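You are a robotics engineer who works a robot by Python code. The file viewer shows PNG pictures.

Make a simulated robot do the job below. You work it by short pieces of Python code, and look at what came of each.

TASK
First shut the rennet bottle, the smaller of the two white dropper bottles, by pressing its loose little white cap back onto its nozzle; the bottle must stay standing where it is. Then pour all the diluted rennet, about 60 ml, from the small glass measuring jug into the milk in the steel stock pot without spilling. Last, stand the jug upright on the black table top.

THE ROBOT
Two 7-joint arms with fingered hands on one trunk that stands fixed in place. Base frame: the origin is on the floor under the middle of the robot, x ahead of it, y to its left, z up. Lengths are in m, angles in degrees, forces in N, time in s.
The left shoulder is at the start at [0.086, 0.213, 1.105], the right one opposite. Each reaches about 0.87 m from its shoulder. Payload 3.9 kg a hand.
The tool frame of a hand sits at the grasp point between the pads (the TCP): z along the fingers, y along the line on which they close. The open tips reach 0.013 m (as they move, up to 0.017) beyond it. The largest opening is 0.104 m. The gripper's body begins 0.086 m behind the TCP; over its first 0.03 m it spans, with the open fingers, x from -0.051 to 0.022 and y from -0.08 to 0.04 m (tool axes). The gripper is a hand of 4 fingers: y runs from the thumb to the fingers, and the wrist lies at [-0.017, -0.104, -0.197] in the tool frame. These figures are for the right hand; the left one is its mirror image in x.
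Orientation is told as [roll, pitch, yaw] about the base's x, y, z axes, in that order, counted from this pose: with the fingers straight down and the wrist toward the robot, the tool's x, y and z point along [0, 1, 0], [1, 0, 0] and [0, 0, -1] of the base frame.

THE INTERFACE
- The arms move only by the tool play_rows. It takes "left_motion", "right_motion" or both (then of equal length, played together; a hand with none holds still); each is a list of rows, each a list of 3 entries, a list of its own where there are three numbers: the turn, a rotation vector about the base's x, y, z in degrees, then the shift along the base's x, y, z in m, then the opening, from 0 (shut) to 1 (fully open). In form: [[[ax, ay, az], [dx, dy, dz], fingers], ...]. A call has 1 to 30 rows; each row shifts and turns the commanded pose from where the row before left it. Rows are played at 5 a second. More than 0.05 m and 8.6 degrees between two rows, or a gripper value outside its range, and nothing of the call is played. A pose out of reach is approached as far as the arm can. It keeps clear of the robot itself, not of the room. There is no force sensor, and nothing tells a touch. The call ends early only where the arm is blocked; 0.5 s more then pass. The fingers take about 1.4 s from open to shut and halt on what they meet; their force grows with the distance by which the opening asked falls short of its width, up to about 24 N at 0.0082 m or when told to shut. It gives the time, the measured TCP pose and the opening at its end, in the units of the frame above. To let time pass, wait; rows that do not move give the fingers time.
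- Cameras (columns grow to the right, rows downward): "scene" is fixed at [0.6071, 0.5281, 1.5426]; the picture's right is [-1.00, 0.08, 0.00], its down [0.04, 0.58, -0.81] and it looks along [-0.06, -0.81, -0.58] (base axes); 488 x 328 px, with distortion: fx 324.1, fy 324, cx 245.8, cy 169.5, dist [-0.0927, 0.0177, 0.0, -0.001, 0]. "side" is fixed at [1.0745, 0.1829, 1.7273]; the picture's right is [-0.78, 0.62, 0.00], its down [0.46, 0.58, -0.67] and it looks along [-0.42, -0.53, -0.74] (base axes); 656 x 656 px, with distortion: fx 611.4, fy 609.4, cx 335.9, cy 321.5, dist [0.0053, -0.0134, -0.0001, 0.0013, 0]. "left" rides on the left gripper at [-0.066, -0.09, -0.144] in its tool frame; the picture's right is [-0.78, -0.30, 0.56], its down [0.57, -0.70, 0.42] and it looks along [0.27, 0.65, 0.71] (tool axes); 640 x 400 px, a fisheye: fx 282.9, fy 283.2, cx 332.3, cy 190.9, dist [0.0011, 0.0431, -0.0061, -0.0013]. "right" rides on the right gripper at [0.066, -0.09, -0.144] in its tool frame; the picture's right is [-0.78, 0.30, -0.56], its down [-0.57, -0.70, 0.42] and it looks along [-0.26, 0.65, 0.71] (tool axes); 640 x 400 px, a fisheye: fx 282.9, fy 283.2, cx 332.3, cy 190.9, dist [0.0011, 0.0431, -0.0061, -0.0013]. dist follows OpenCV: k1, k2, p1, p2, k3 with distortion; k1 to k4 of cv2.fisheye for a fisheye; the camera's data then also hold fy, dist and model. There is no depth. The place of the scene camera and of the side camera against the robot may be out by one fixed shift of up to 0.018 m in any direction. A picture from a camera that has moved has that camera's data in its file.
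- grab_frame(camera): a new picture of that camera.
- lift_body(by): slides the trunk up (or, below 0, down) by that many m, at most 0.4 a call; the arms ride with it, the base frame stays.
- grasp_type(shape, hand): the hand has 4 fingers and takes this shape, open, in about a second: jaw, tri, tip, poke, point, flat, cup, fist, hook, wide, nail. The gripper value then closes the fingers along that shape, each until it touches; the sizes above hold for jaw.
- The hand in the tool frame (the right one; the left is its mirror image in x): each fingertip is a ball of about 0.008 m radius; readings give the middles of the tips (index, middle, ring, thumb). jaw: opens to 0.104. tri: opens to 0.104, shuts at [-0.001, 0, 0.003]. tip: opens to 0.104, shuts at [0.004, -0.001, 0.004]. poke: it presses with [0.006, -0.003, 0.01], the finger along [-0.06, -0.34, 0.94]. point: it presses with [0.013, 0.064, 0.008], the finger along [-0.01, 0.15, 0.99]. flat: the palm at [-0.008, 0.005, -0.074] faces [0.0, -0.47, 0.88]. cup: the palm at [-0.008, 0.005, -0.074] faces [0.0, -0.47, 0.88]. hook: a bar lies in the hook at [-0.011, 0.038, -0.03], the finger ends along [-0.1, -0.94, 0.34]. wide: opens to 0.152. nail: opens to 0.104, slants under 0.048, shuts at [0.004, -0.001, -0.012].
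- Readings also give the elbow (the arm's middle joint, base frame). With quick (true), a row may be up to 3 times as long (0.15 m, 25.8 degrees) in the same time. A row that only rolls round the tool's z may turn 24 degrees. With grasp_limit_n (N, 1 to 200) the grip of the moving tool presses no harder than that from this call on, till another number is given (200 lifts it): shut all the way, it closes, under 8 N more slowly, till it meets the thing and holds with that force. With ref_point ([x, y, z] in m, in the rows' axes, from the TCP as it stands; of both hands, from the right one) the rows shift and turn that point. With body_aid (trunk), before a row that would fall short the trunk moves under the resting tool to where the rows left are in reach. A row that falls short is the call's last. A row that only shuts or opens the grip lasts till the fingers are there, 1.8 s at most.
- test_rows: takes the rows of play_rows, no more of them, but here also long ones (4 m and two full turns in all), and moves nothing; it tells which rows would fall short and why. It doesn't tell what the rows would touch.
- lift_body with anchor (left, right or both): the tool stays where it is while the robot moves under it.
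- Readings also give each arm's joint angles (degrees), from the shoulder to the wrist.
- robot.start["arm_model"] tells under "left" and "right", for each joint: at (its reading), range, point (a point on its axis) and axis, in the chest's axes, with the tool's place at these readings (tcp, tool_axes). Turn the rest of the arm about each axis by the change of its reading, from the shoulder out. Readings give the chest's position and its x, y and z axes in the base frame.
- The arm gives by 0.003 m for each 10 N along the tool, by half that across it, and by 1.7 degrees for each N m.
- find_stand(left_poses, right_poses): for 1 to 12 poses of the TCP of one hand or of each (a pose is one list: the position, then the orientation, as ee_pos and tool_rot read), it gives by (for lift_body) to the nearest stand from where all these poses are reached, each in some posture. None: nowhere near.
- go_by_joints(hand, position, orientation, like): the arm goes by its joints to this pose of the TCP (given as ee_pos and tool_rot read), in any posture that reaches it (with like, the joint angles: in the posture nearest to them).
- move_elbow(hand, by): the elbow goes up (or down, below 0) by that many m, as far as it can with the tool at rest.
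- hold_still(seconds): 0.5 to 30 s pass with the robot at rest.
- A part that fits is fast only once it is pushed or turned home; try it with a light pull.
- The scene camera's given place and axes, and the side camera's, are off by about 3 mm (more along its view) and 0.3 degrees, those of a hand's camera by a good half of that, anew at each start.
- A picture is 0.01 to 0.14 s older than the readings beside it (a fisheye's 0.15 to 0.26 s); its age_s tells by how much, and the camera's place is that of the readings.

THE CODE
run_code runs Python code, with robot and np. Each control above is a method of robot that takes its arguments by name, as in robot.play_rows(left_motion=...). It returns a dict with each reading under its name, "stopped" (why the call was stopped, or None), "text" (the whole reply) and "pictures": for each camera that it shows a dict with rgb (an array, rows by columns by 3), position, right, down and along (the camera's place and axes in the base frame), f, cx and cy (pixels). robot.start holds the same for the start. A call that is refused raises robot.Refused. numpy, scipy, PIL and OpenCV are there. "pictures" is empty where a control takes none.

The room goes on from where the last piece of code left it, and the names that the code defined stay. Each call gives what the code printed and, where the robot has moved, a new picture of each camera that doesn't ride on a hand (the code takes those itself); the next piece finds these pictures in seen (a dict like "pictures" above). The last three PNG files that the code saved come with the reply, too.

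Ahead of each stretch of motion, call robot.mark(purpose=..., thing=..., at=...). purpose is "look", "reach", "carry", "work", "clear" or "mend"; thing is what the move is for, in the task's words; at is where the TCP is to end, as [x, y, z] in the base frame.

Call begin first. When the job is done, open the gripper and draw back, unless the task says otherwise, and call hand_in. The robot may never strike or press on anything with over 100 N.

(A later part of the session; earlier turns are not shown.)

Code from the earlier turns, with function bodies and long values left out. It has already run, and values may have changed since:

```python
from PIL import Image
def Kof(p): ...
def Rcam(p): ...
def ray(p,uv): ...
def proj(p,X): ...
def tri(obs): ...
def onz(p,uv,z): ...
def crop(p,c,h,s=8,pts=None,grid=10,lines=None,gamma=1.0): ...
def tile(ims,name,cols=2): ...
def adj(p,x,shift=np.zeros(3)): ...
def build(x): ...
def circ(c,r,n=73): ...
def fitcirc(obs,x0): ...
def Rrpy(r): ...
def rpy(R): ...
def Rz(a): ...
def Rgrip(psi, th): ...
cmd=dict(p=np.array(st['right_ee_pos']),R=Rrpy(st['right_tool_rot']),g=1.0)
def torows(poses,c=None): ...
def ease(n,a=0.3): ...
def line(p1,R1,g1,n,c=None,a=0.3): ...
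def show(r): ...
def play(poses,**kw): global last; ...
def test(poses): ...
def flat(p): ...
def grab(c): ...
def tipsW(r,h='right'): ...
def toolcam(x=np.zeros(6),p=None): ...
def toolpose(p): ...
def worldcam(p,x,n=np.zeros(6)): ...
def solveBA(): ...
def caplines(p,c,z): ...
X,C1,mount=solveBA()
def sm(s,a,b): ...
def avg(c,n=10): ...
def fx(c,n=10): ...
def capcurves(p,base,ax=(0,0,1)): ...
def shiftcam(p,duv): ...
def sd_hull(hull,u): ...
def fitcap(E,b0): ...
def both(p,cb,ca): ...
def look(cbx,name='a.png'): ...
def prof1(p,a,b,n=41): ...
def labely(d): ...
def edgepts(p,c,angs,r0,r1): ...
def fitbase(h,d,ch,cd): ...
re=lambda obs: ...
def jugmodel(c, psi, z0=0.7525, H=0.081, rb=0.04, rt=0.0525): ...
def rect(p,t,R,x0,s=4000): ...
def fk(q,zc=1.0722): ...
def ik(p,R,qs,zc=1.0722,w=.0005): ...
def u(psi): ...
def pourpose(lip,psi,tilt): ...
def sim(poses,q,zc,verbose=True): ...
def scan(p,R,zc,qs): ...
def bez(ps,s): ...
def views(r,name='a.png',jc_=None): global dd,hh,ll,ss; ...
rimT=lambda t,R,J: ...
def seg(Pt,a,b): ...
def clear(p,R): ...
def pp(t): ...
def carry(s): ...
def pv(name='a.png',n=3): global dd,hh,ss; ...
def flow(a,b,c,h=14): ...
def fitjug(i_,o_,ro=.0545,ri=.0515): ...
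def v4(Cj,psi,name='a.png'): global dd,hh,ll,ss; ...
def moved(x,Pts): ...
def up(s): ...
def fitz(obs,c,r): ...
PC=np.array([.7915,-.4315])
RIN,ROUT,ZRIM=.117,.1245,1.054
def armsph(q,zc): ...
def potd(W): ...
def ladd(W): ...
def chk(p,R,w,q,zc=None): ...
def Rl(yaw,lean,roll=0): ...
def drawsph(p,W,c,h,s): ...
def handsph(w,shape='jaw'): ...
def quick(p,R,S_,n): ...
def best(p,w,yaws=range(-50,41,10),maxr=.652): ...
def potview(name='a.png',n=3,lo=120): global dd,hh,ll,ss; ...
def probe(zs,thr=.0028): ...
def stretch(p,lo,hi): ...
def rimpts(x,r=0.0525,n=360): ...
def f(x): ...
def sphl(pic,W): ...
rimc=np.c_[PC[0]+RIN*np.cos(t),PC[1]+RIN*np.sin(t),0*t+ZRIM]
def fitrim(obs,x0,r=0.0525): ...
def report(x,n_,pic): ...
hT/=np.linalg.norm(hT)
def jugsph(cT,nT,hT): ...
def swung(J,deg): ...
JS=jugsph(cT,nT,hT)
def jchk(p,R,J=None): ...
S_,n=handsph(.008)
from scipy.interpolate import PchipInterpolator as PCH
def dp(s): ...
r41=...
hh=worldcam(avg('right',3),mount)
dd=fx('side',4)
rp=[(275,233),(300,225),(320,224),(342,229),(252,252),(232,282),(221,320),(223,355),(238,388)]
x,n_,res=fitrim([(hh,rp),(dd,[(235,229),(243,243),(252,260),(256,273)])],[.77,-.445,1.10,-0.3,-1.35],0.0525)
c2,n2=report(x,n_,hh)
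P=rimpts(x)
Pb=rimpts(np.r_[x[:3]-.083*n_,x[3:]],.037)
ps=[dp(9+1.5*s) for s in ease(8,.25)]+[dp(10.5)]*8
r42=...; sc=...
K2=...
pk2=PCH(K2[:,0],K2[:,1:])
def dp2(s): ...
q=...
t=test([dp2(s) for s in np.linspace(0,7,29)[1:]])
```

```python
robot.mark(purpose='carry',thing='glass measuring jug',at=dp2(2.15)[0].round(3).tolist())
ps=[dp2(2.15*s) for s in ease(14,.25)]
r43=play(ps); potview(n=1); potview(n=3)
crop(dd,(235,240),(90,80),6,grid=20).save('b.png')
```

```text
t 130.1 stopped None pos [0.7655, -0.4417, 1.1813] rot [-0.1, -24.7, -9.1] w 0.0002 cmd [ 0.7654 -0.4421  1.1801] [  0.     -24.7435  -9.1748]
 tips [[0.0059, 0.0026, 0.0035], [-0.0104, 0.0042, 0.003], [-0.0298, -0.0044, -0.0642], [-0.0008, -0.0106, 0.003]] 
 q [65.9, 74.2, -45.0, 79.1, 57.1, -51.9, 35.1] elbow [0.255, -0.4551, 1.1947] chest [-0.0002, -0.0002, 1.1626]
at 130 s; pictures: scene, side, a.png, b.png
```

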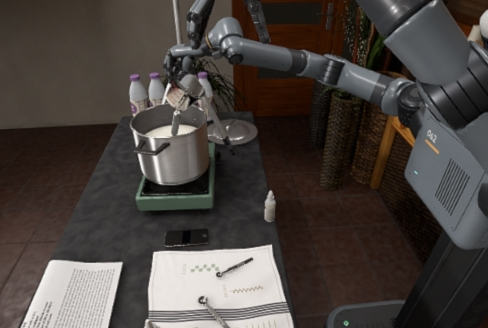

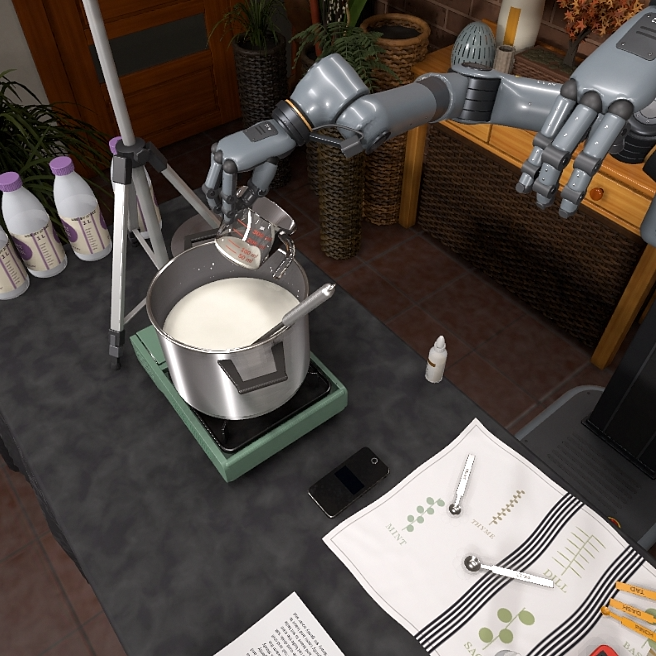

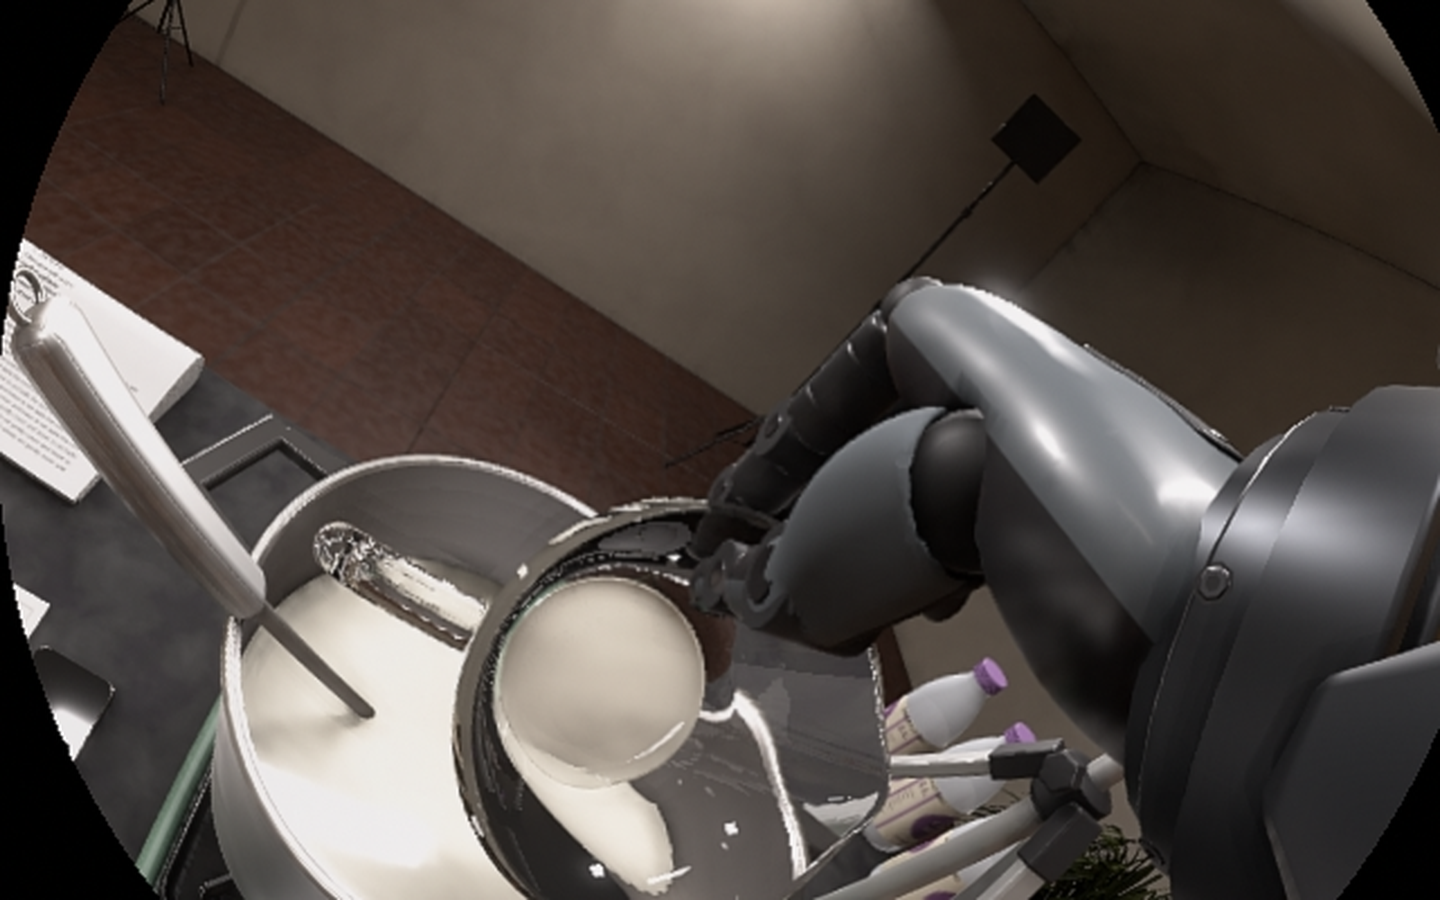

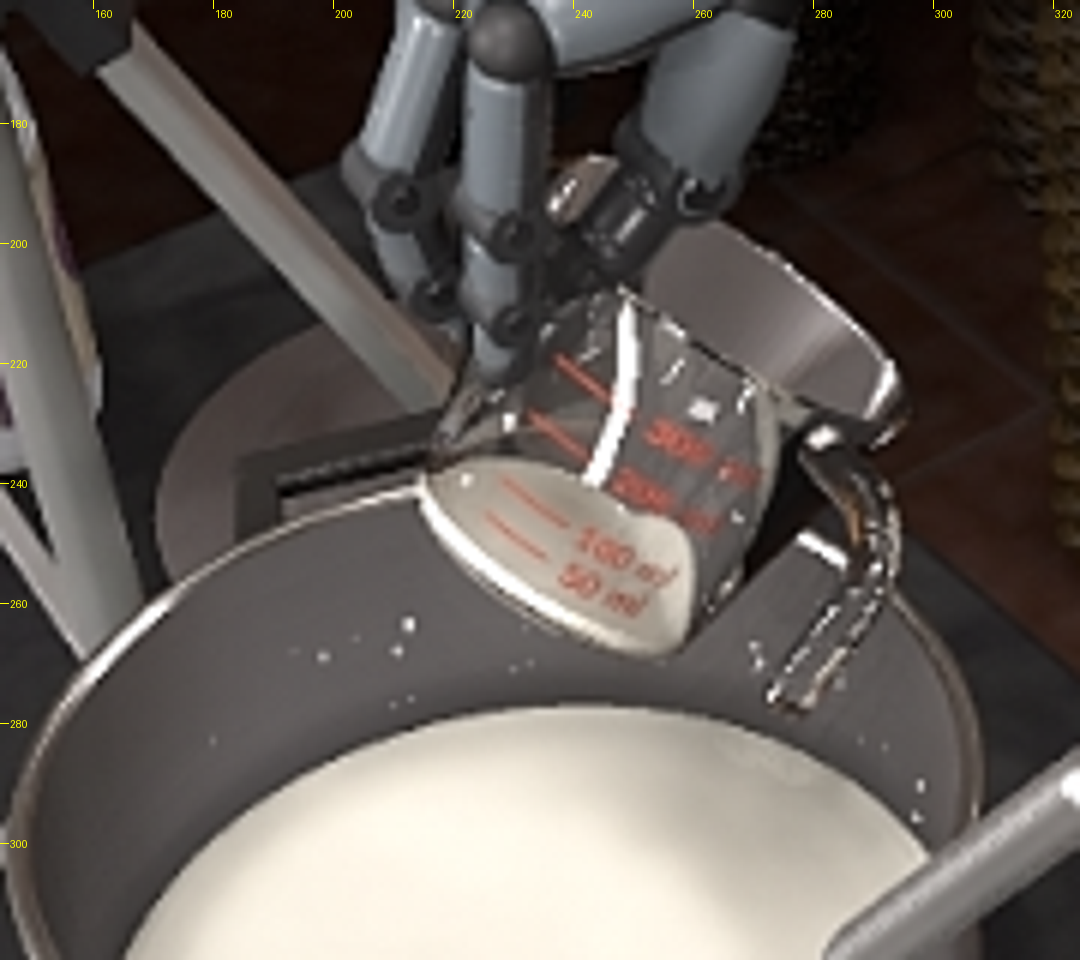

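```python
hh=worldcam(avg('right',4),mount); dd=fx('side',5); hD=hh
rp=[(232,256),(260,233),(285,224),(310,225),(338,234),(212,286),(203,325),(209,360),(228,394)]
x,n_,res=fitrim([(hh,rp),(dd,[(248,208),(260,217),(272,223.5),(290,230),(294,225),(285,211),(272,201)])],[.72,-.435,1.17,-0.1,-.7],0.0525); print(res.round(1),res.std()); c3,n3=report(x,n_,hh); P=rimpts(x)
Pb=rimpts(np.r_[x[:3]-.083*n_,x[3:]],.037)
tile([crop(hh,(290,300),(120,100),4,grid=20,lines=[proj(hh,P),proj(hh,Pb)]),crop(dd,(250,230),(55,50),8,grid=20,lines=[proj(dd,P),proj(dd,Pb)])],'a.png',2)
```

```text
[ 1.2 -1.  -2.  -0.3  0.5  1.1  0.5  0.3 -2.7  0.2 -0.3 -0.2 -0.9  1.8  0.1 -0. ] 1.108511003317609
centre [ 0.7092 -0.4321  1.1691] n [-0.625  0.085  0.776] tilt 39.1 | tool: c [ 0.001  -0.0546 -0.0111] n [-0.016 -0.246 -0.969] swing 14.2 side -0.9 depth 0.0273 r 0.0464
at 130 s; pictures: a.png
```

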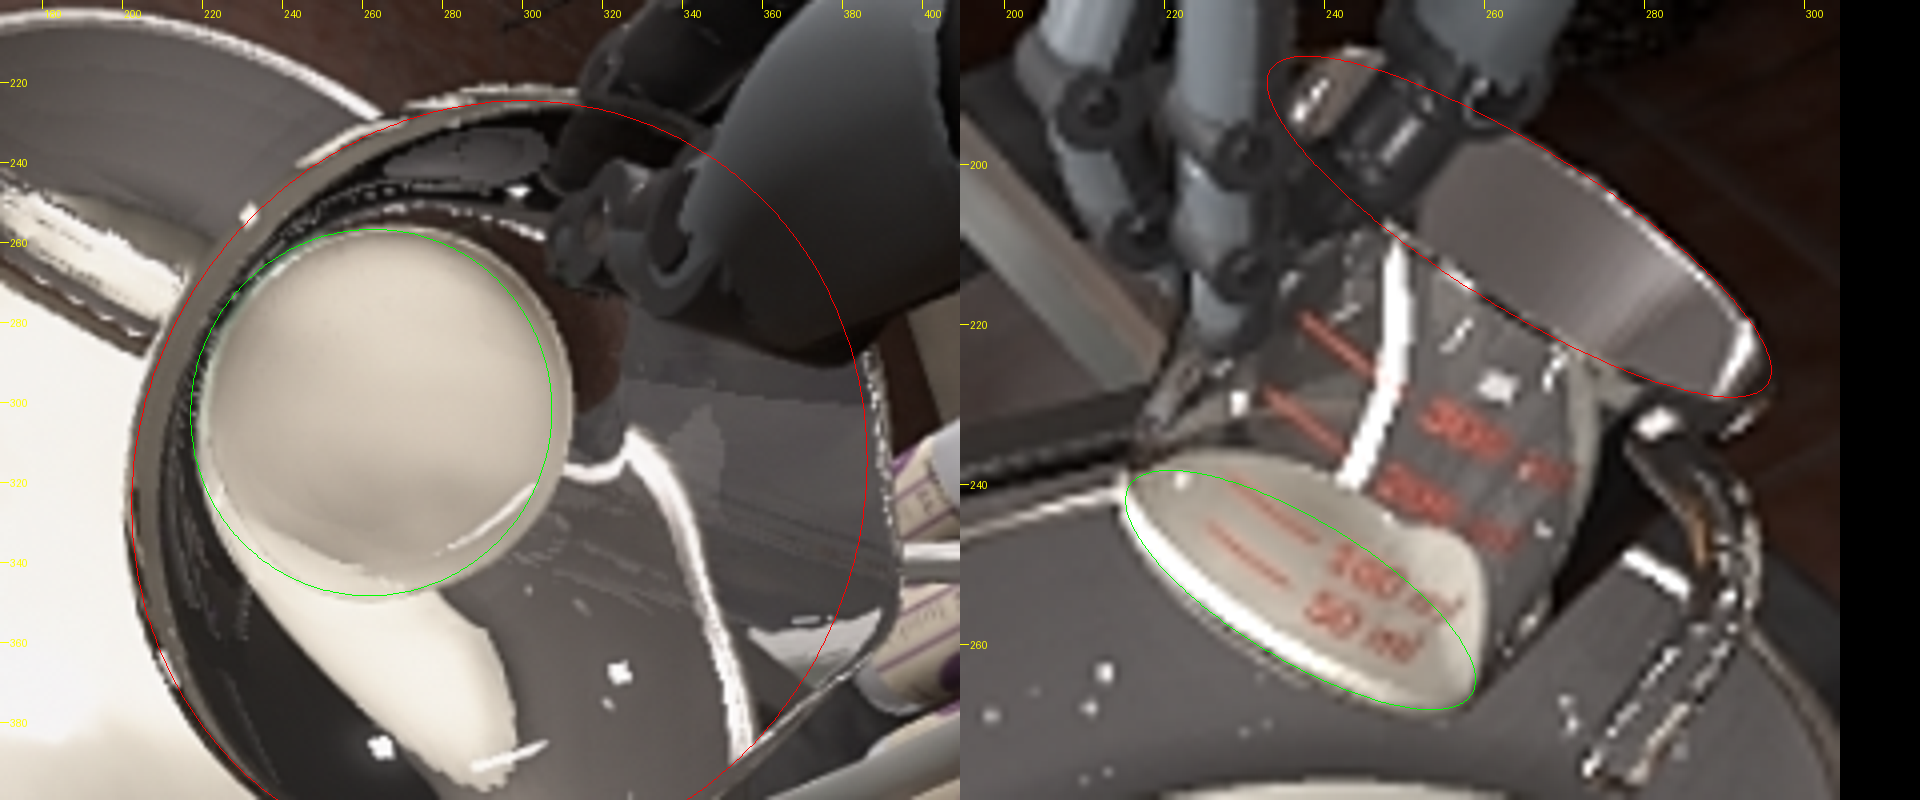

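```python
t=np.linspace(0,2*np.pi,120); mc=np.c_[PC[0]+RIN*np.cos(t),PC[1]+RIN*np.sin(t),0*t+.971]
ll=avg('left',3); sc=fx('scene',8)
tile([crop(hh,(250,300),(160,100),4,grid=20,lines=[proj(hh,mc),proj(hh,rimc)]),crop(sc,proj(sc,x[:3]-.04*n_),(28,33),12)],'a.png',2)
print(proj(ll,x[:3]))
crop(ll,proj(ll,x[:3]-.04*n_),(50,50),9,grid=20).save('b.png')
```

```text
[583.0084  82.1405]
at 130 s; pictures: b.png
```

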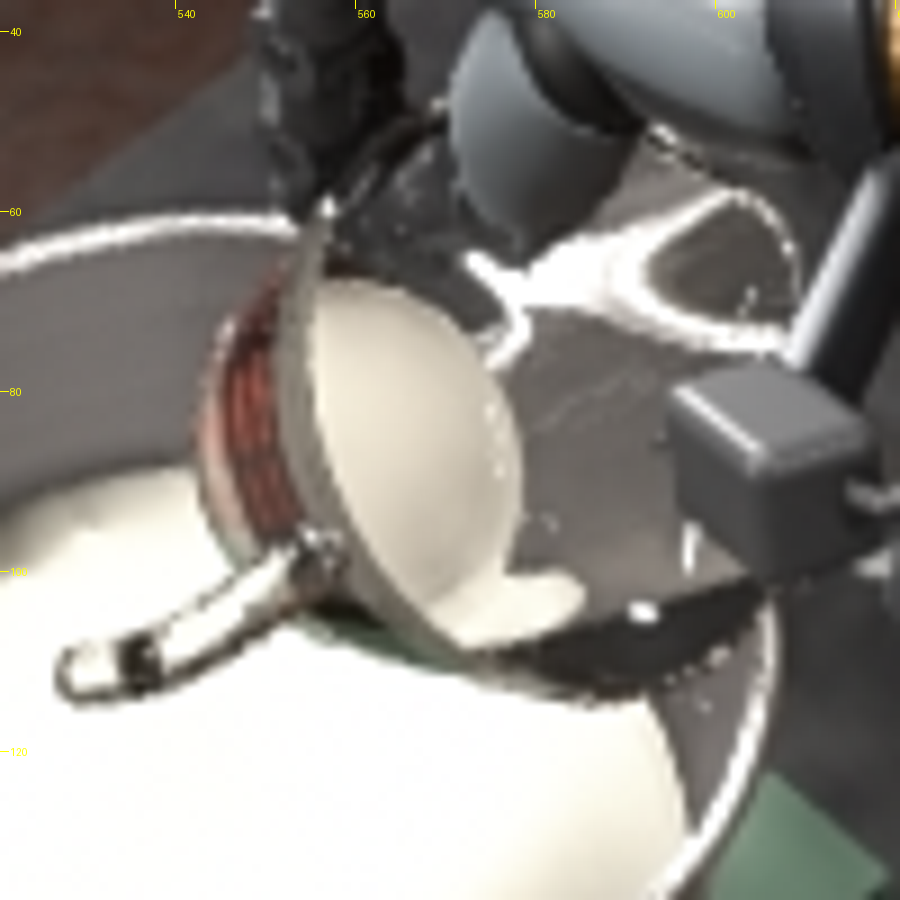

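```python
crop(hh,(250,300),(160,100),5,grid=20,lines=[proj(hh,mc),proj(hh,rimc)]).save('a.png')
crop(sc,proj(sc,x[:3]-.04*n_),(30,30),20,lines=[proj(sc,P),proj(sc,Pb)]).save('b.png')
crop(sc,proj(sc,x[:3]-.04*n_),(30,30),20).save('c.png')
```

```text
at 130 s; pictures: a.png, b.png, c.png
```

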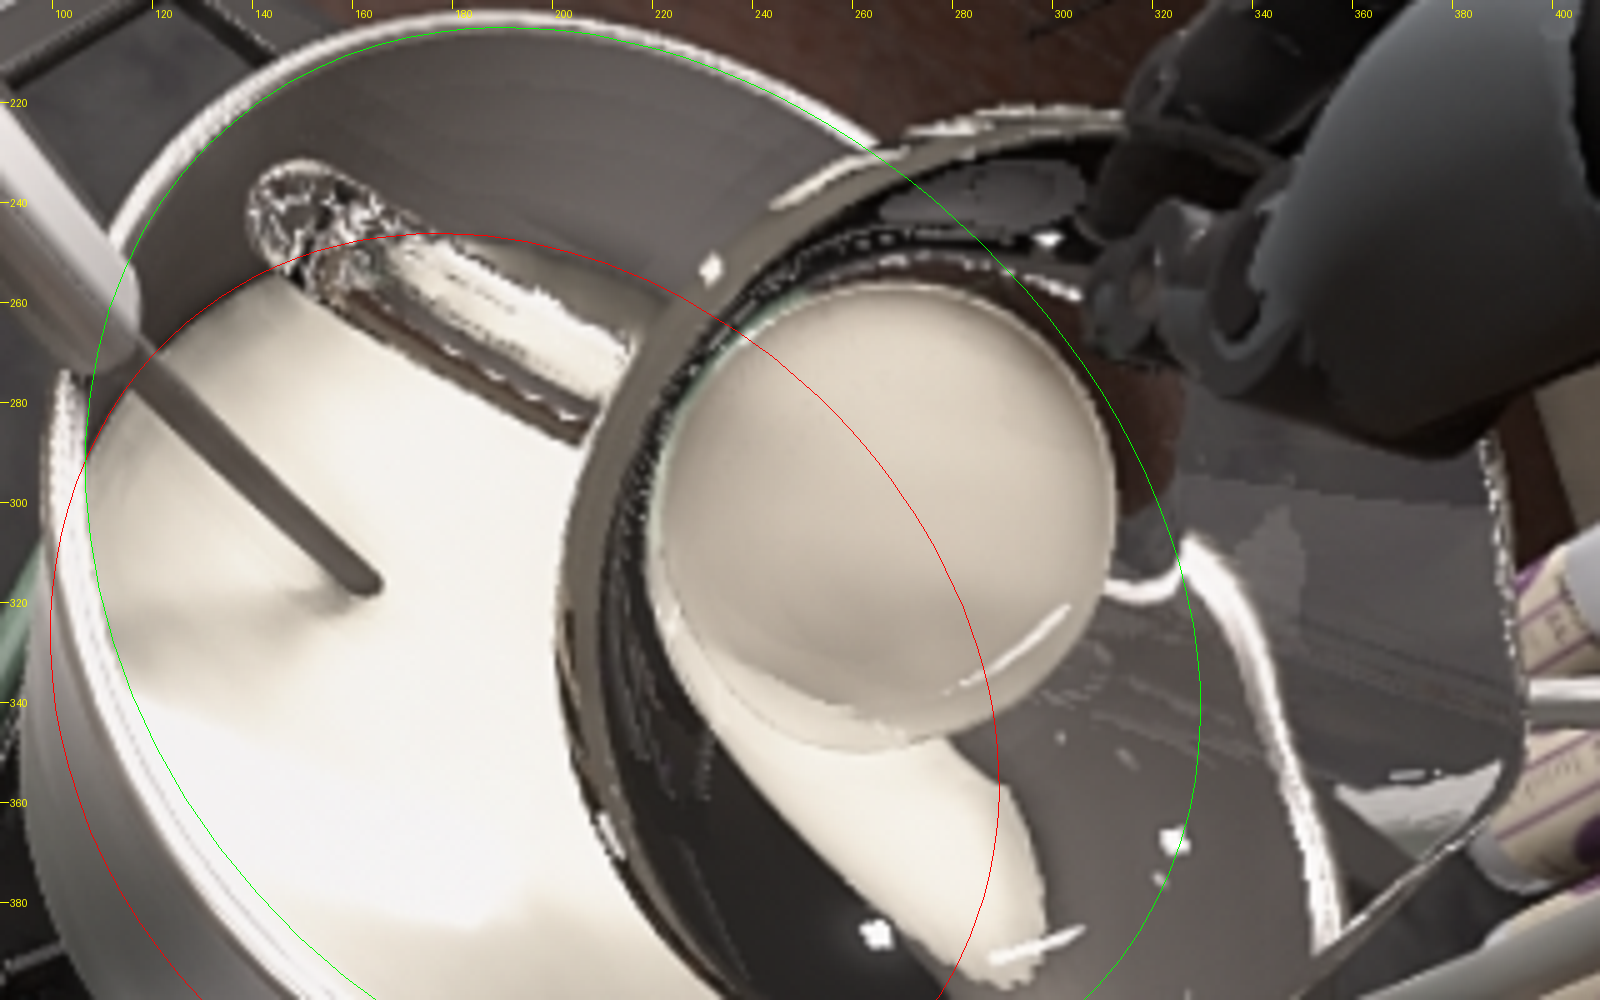

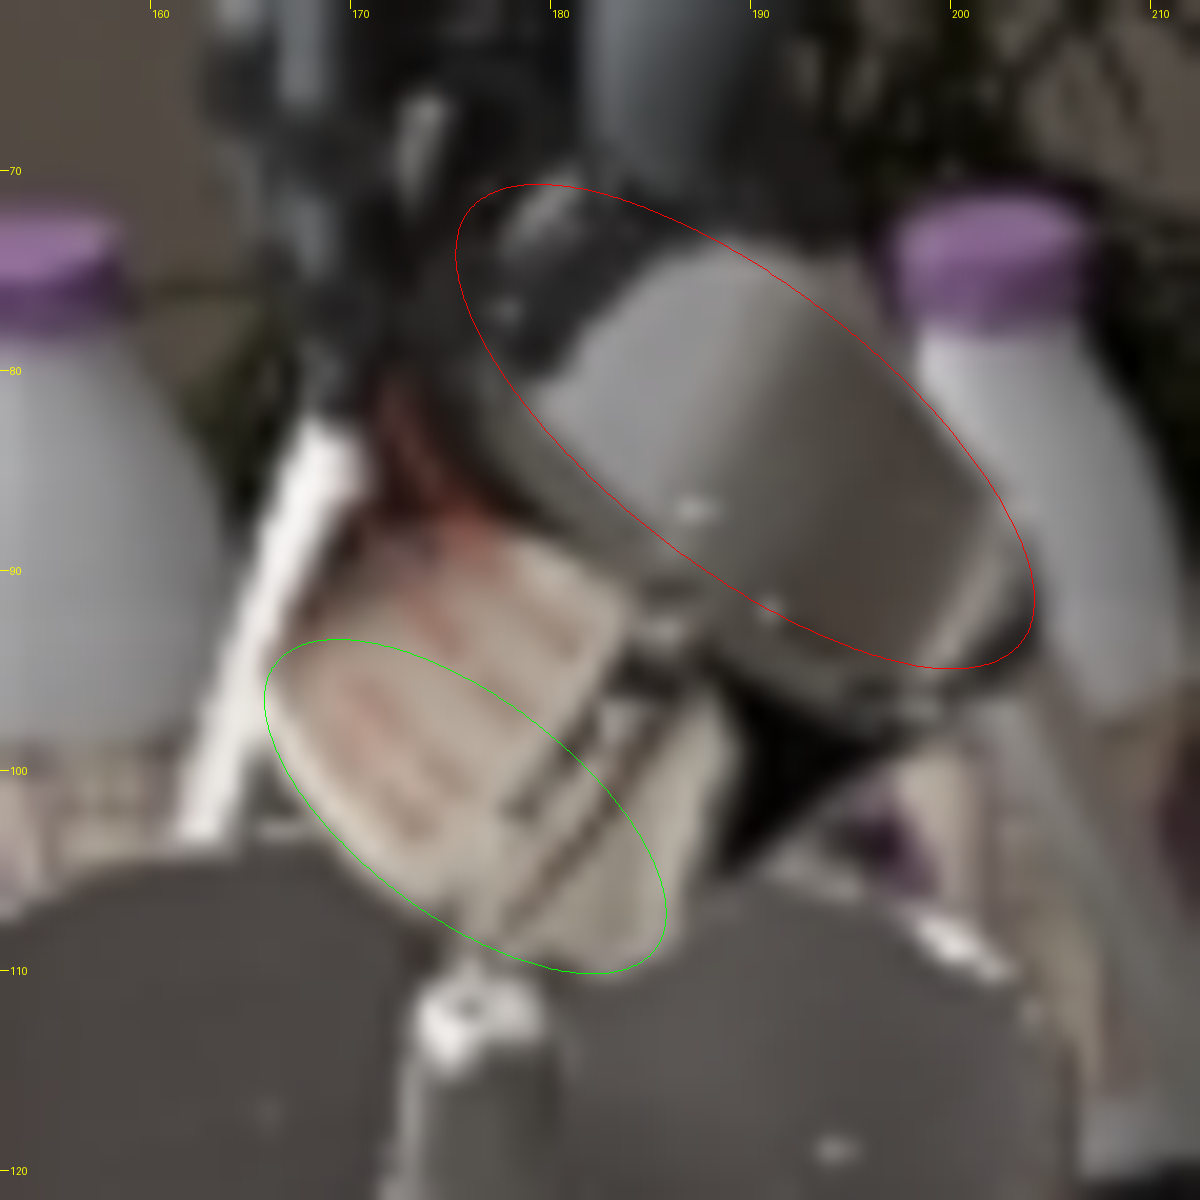

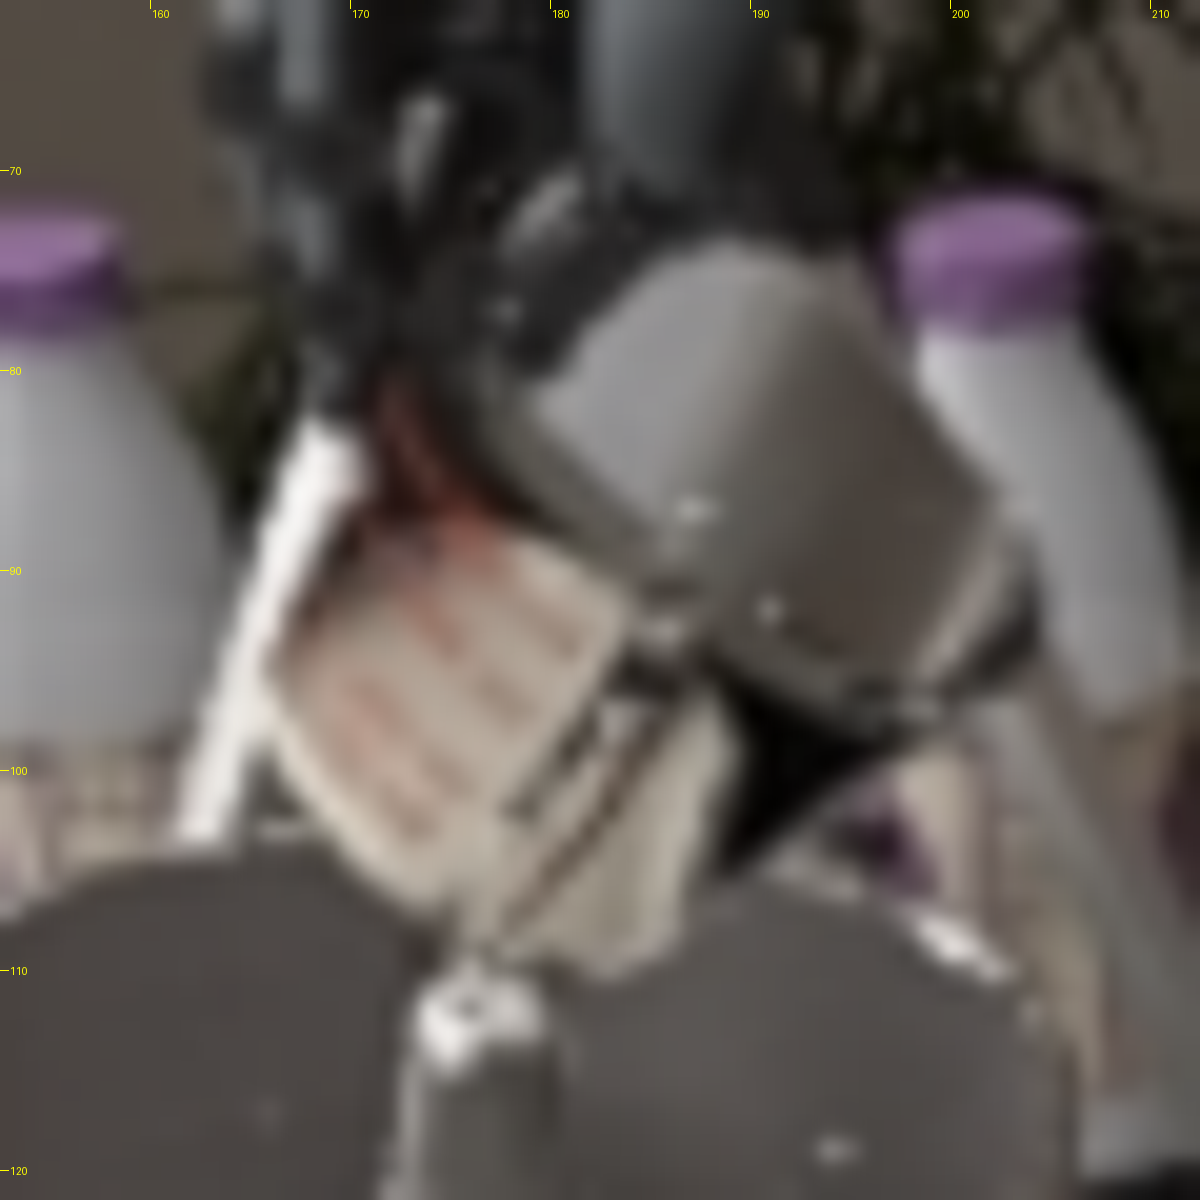

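```python
ss_=np.linspace(2.15,7,400); PP=np.array([dp2(s)[0] for s in ss_]); AA=np.array([pk2(s)[3:5] for s in ss_])
L=np.r_[0,np.cumsum(np.linalg.norm(np.diff(PP,axis=0),axis=1)+.0015*np.linalg.norm(np.diff(AA,axis=0),axis=1))]
ps=[dp2(np.interp(e*L[-1],L,ss_)) for e in ease(26,.25)]
robot.mark(purpose='carry',thing='glass measuring jug',at=[.565,-.38,.81])
t=test(ps)
if 'short' not in t['text']:
    r44=play(ps); grab('right')
    hh=worldcam(avg('right',3),mount); dd=fx('side',4); sc=fx('scene',5)
    Image.fromarray(hh['rgb']).resize((1440,900),Image.LANCZOS).save('a.png')
    tt,RR=toolpose(hh); cw=tt+RR@c3
    tile([crop(dd,proj(dd,cw-[0,0,.03]),(55,55),8,grid=20),crop(sc,proj(sc,cw-[0,0,.03]),(36,36),12)],'b.png',2)
```

```text
every row is in reach
right fingertips at the last pose, as now bent (base frame): [[0.559, -0.374, 0.841], [0.574, -0.383, 0.842], [0.597, -0.384, 0.908], [0.558, -0.388, 0.846]]
t 136.2 stopped None pos [0.5644, -0.3786, 0.8451] rot [-0.1, 16.8, 55.2] w 0.0002 cmd [ 0.565 -0.38   0.845] [ 0. 17. 55.]
 tips [[0.0059, 0.0026, 0.0035], [-0.0104, 0.0042, 0.003], [-0.0297, -0.0035, -0.0643], [-0.0014, -0.0092, 0.0033]] 
 q [43.2, 77.0, -50.8, 93.6, 95.0, -63.4, -33.9] elbow [0.2092, -0.4832, 1.1329] chest [0.0005, -0.0014, 1.1624]
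at 136 s; pictures: scene, side, a.png, b.png
```

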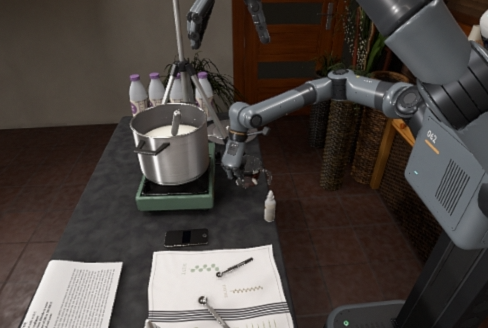

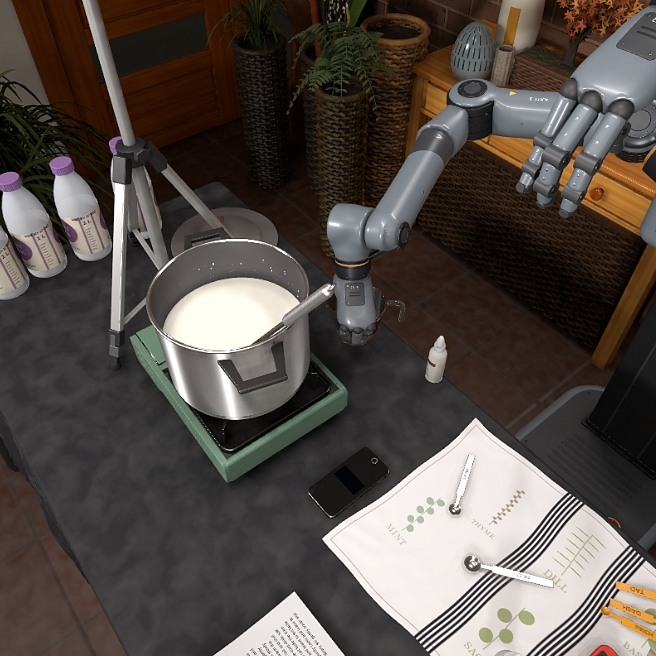

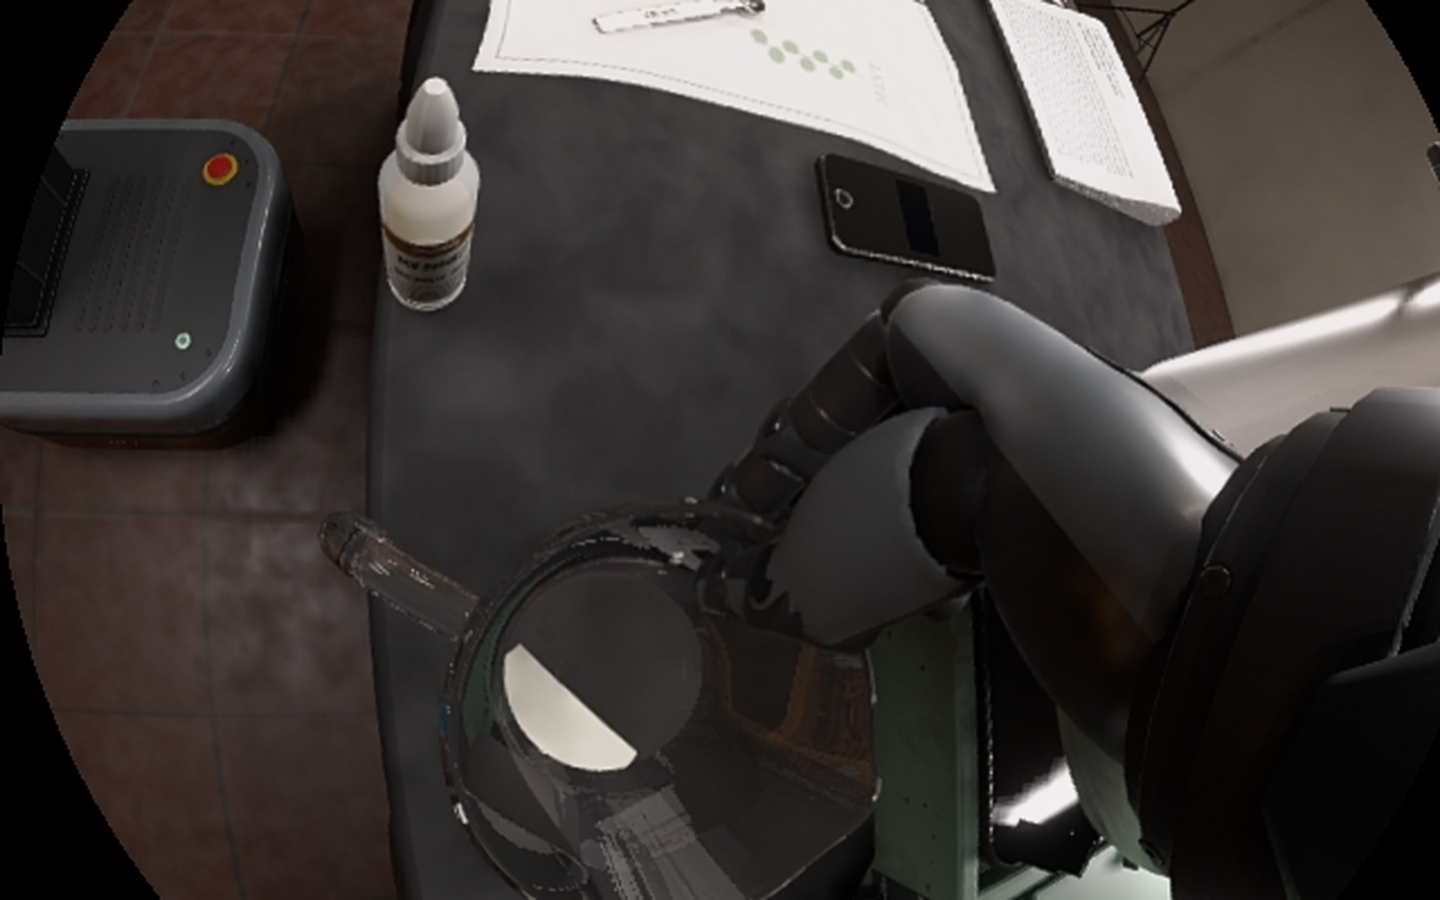

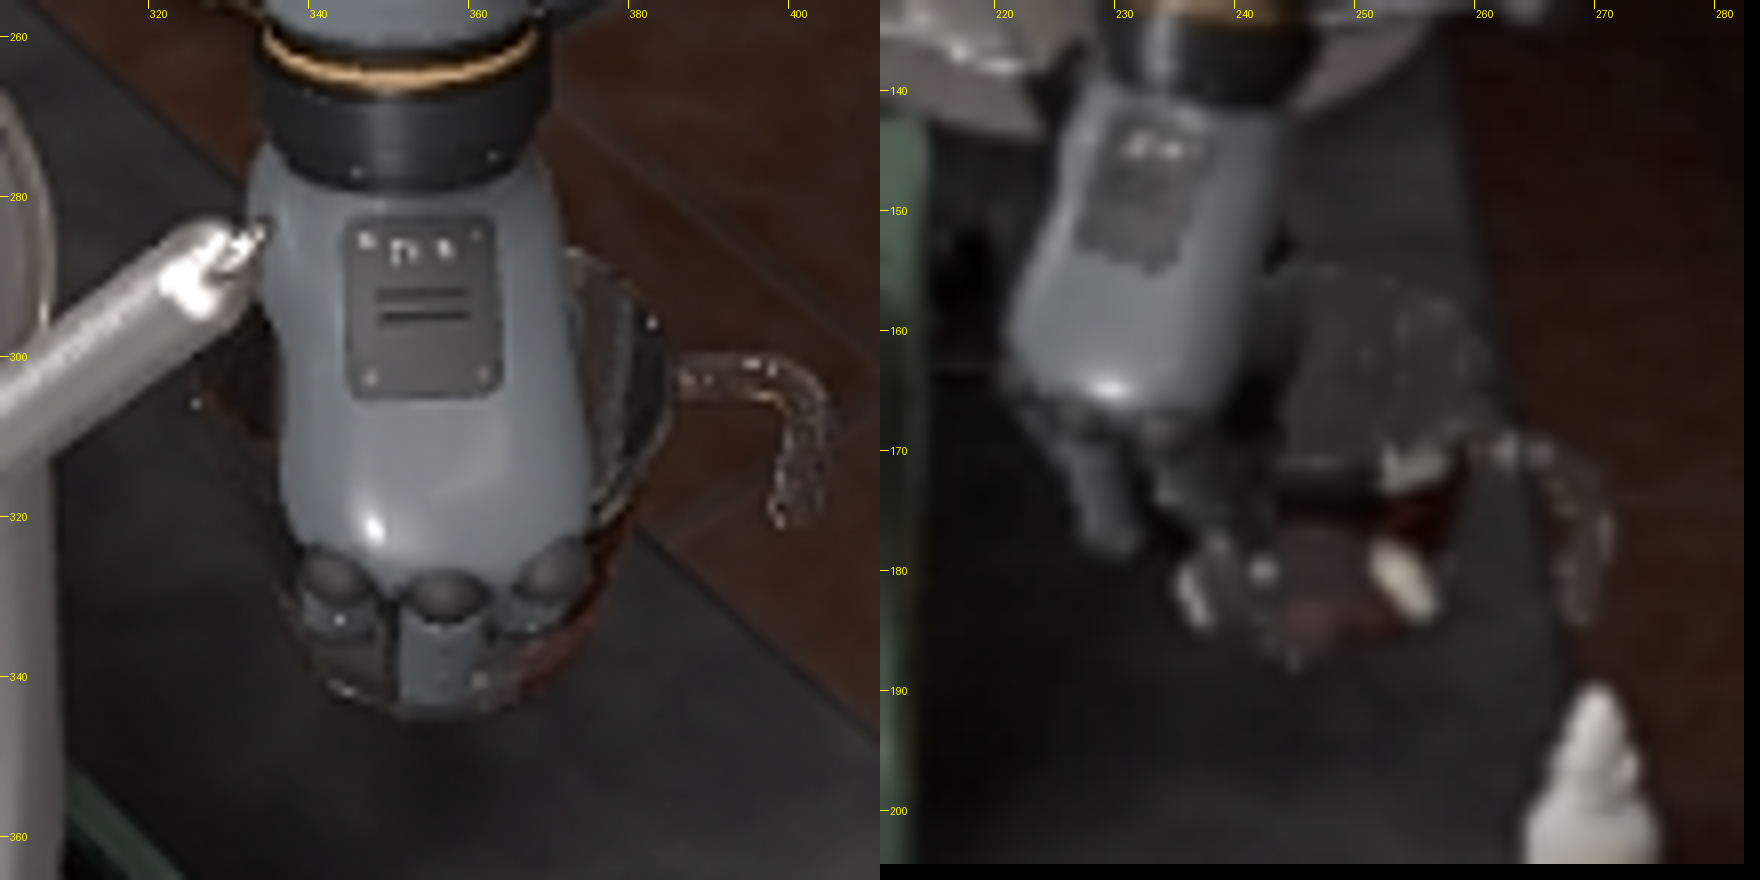

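```python
hh=worldcam(avg('right',8),mount); dd=fx('side',10); sc=fx('scene',10)
crop(hh,(290,300),(120,100),7,grid=20,gamma=.6).save('a.png')
tile([crop(dd,(363,312),(48,42),10,grid=10,gamma=.6),crop(sc,(246,170),(30,28),15,gamma=.6)],'b.png',2)
```

```text
at 136 s; pictures: a.png, b.png
```

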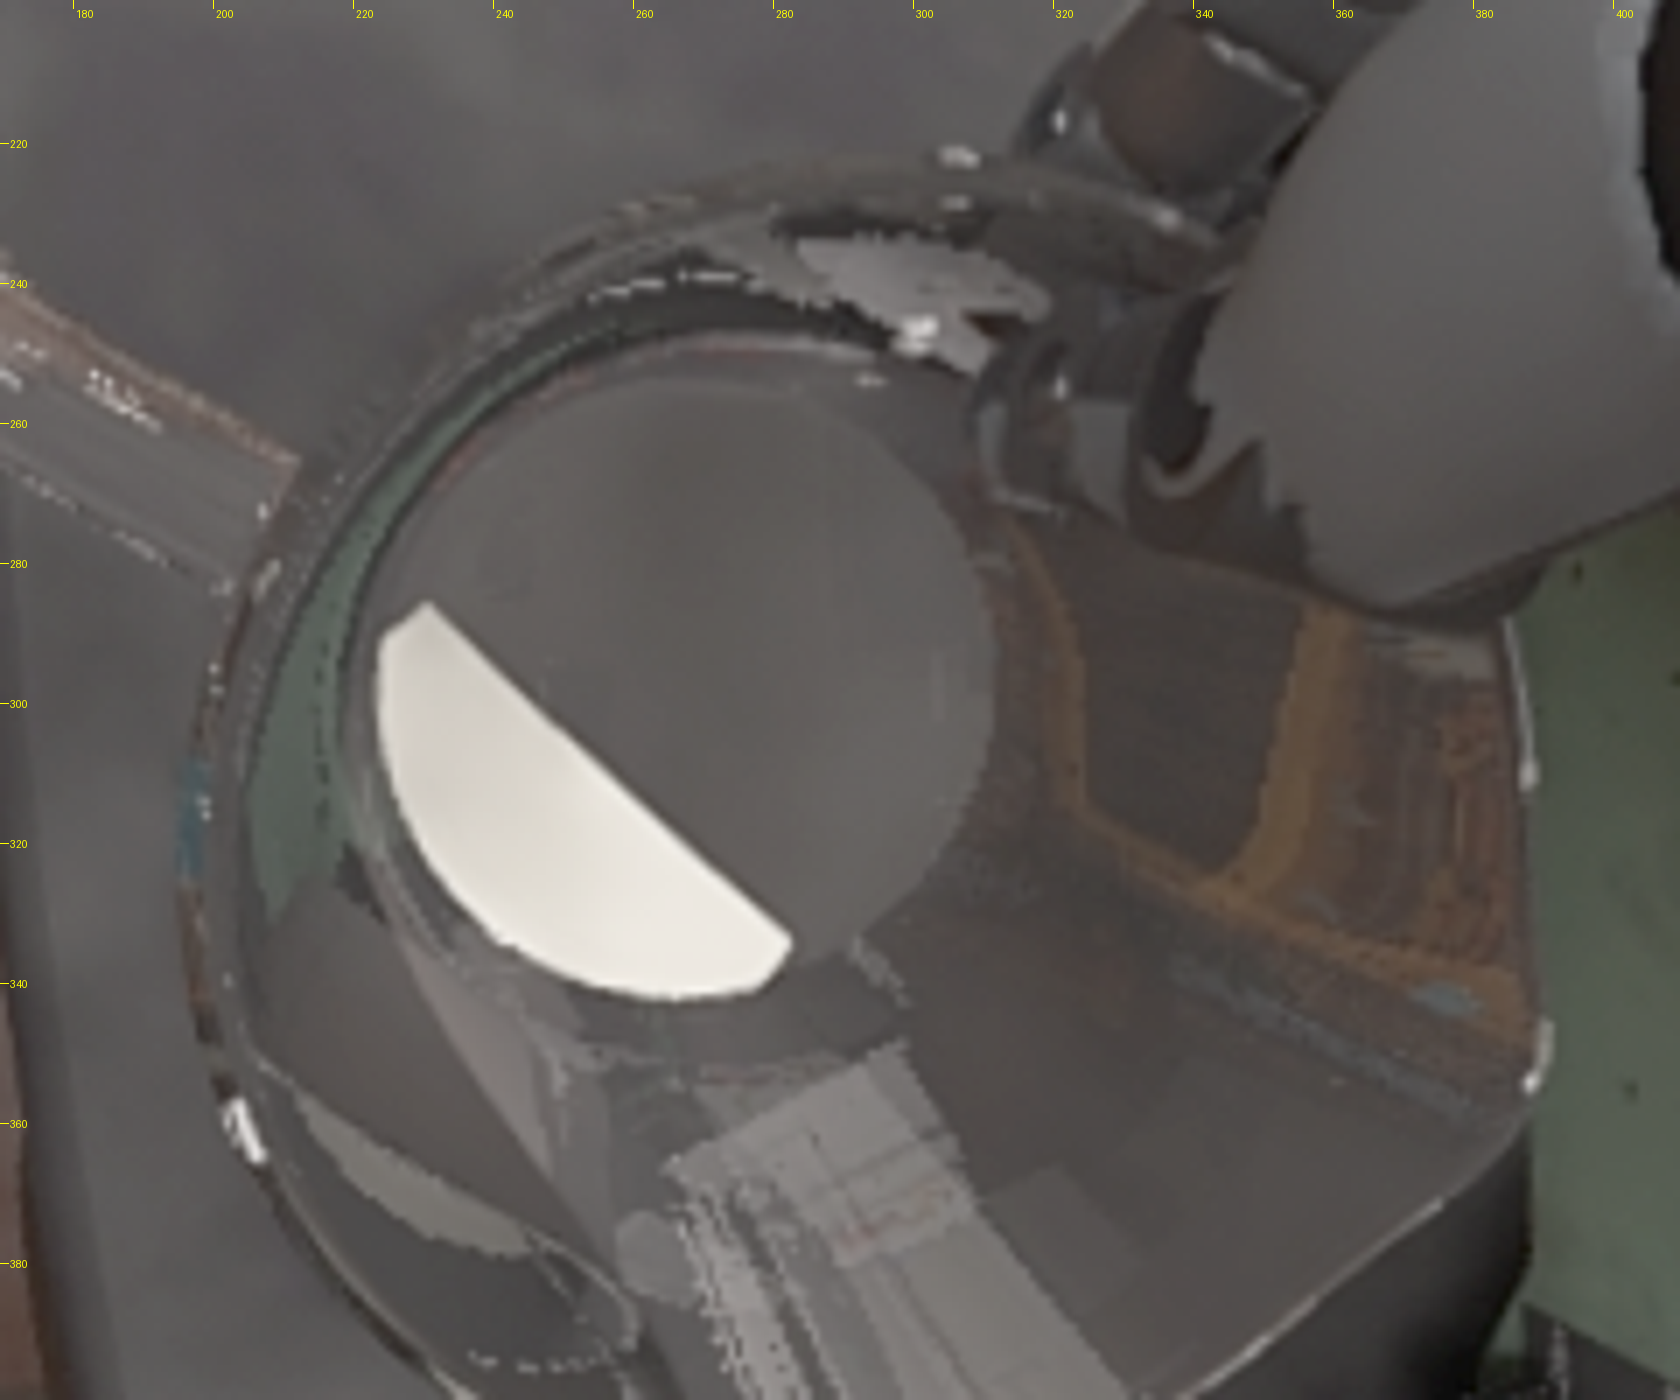

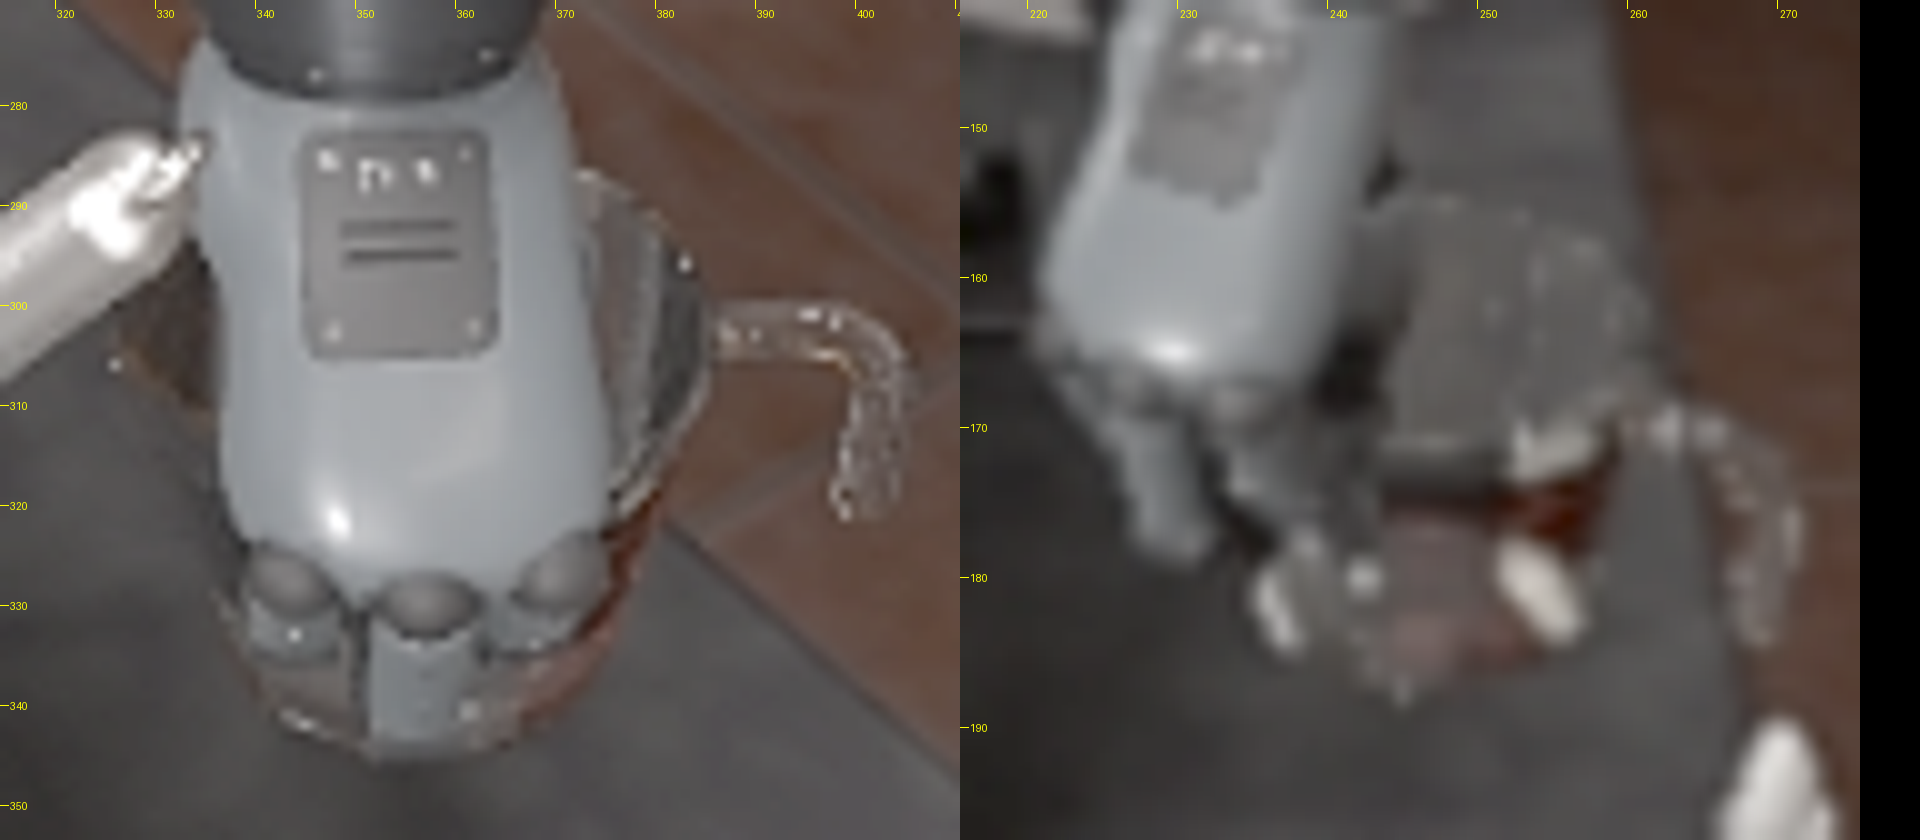

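```python
rp=[(306,225),(335,233),(270,229),(240,247),(217,270),(203,298),(200,325),(204,358),(218,381),(236,397)]
x,n_,res=fitrim([(hh,rp),(dd,[(373,287.3),(380,292.5),(384.3,301),(383,310),(376,318.5)]),(sc,[(246,155.3),(254,156.3),(260,162),(254,170),(246,171)])],[.535,-.42,.87,0,0],0.0525); print(res.round(1),res.std()); c4,n4=report(x,n_,hh); P=rimpts(x)
Pb=rimpts(np.r_[x[:3]-.083*n_,x[3:]],.037); print('base z',Pb[:,2].min(),Pb[:,2].max(),Pb.mean(0))
tile([crop(hh,(290,300),(120,100),3,grid=20,gamma=.6,lines=[proj(hh,P),proj(hh,Pb)]),crop(dd,(363,312),(48,42),7,gamma=.6,lines=[proj(dd,P),proj(dd,Pb)]),crop(sc,(246,170),(22,25),12,gamma=.6,lines=[proj(sc,P),proj(sc,Pb)])],'a.png',3)
zb=Pb[:,2].mean()+.005
print([onz(hh,uv,zb).round(4) for uv in [(230,286),(283,334),(240,333)]])
```

```text
[-1.  -0.5 -0.9  1.4  0.5 -0.2  0.6 -1.6 -1.  -0.4  1.   1.1  1.1  0.2 -1.5  0.7  0.6  1.8  0.1 -0.2] 0.9560221445745697
centre [ 0.5329 -0.4174  0.8706] n [-0.021 -0.013  1.   ] tilt 1.4 | tool: c [ 0.0019 -0.055  -0.0083] n [ 0.005 -0.309 -0.951] swing 18.0 side 0.3 depth 0.0278 r 0.0457
base z 0.786708269659666 0.7885227256500077 [ 0.5347 -0.4163  0.7876]
[array([ 0.5054, -0.4031,  0.7926]), array([ 0.5436, -0.4459,  0.7926]), array([ 0.5095, -0.4403,  0.7926])]
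at 136 s; pictures: none, as the robot has not moved
```

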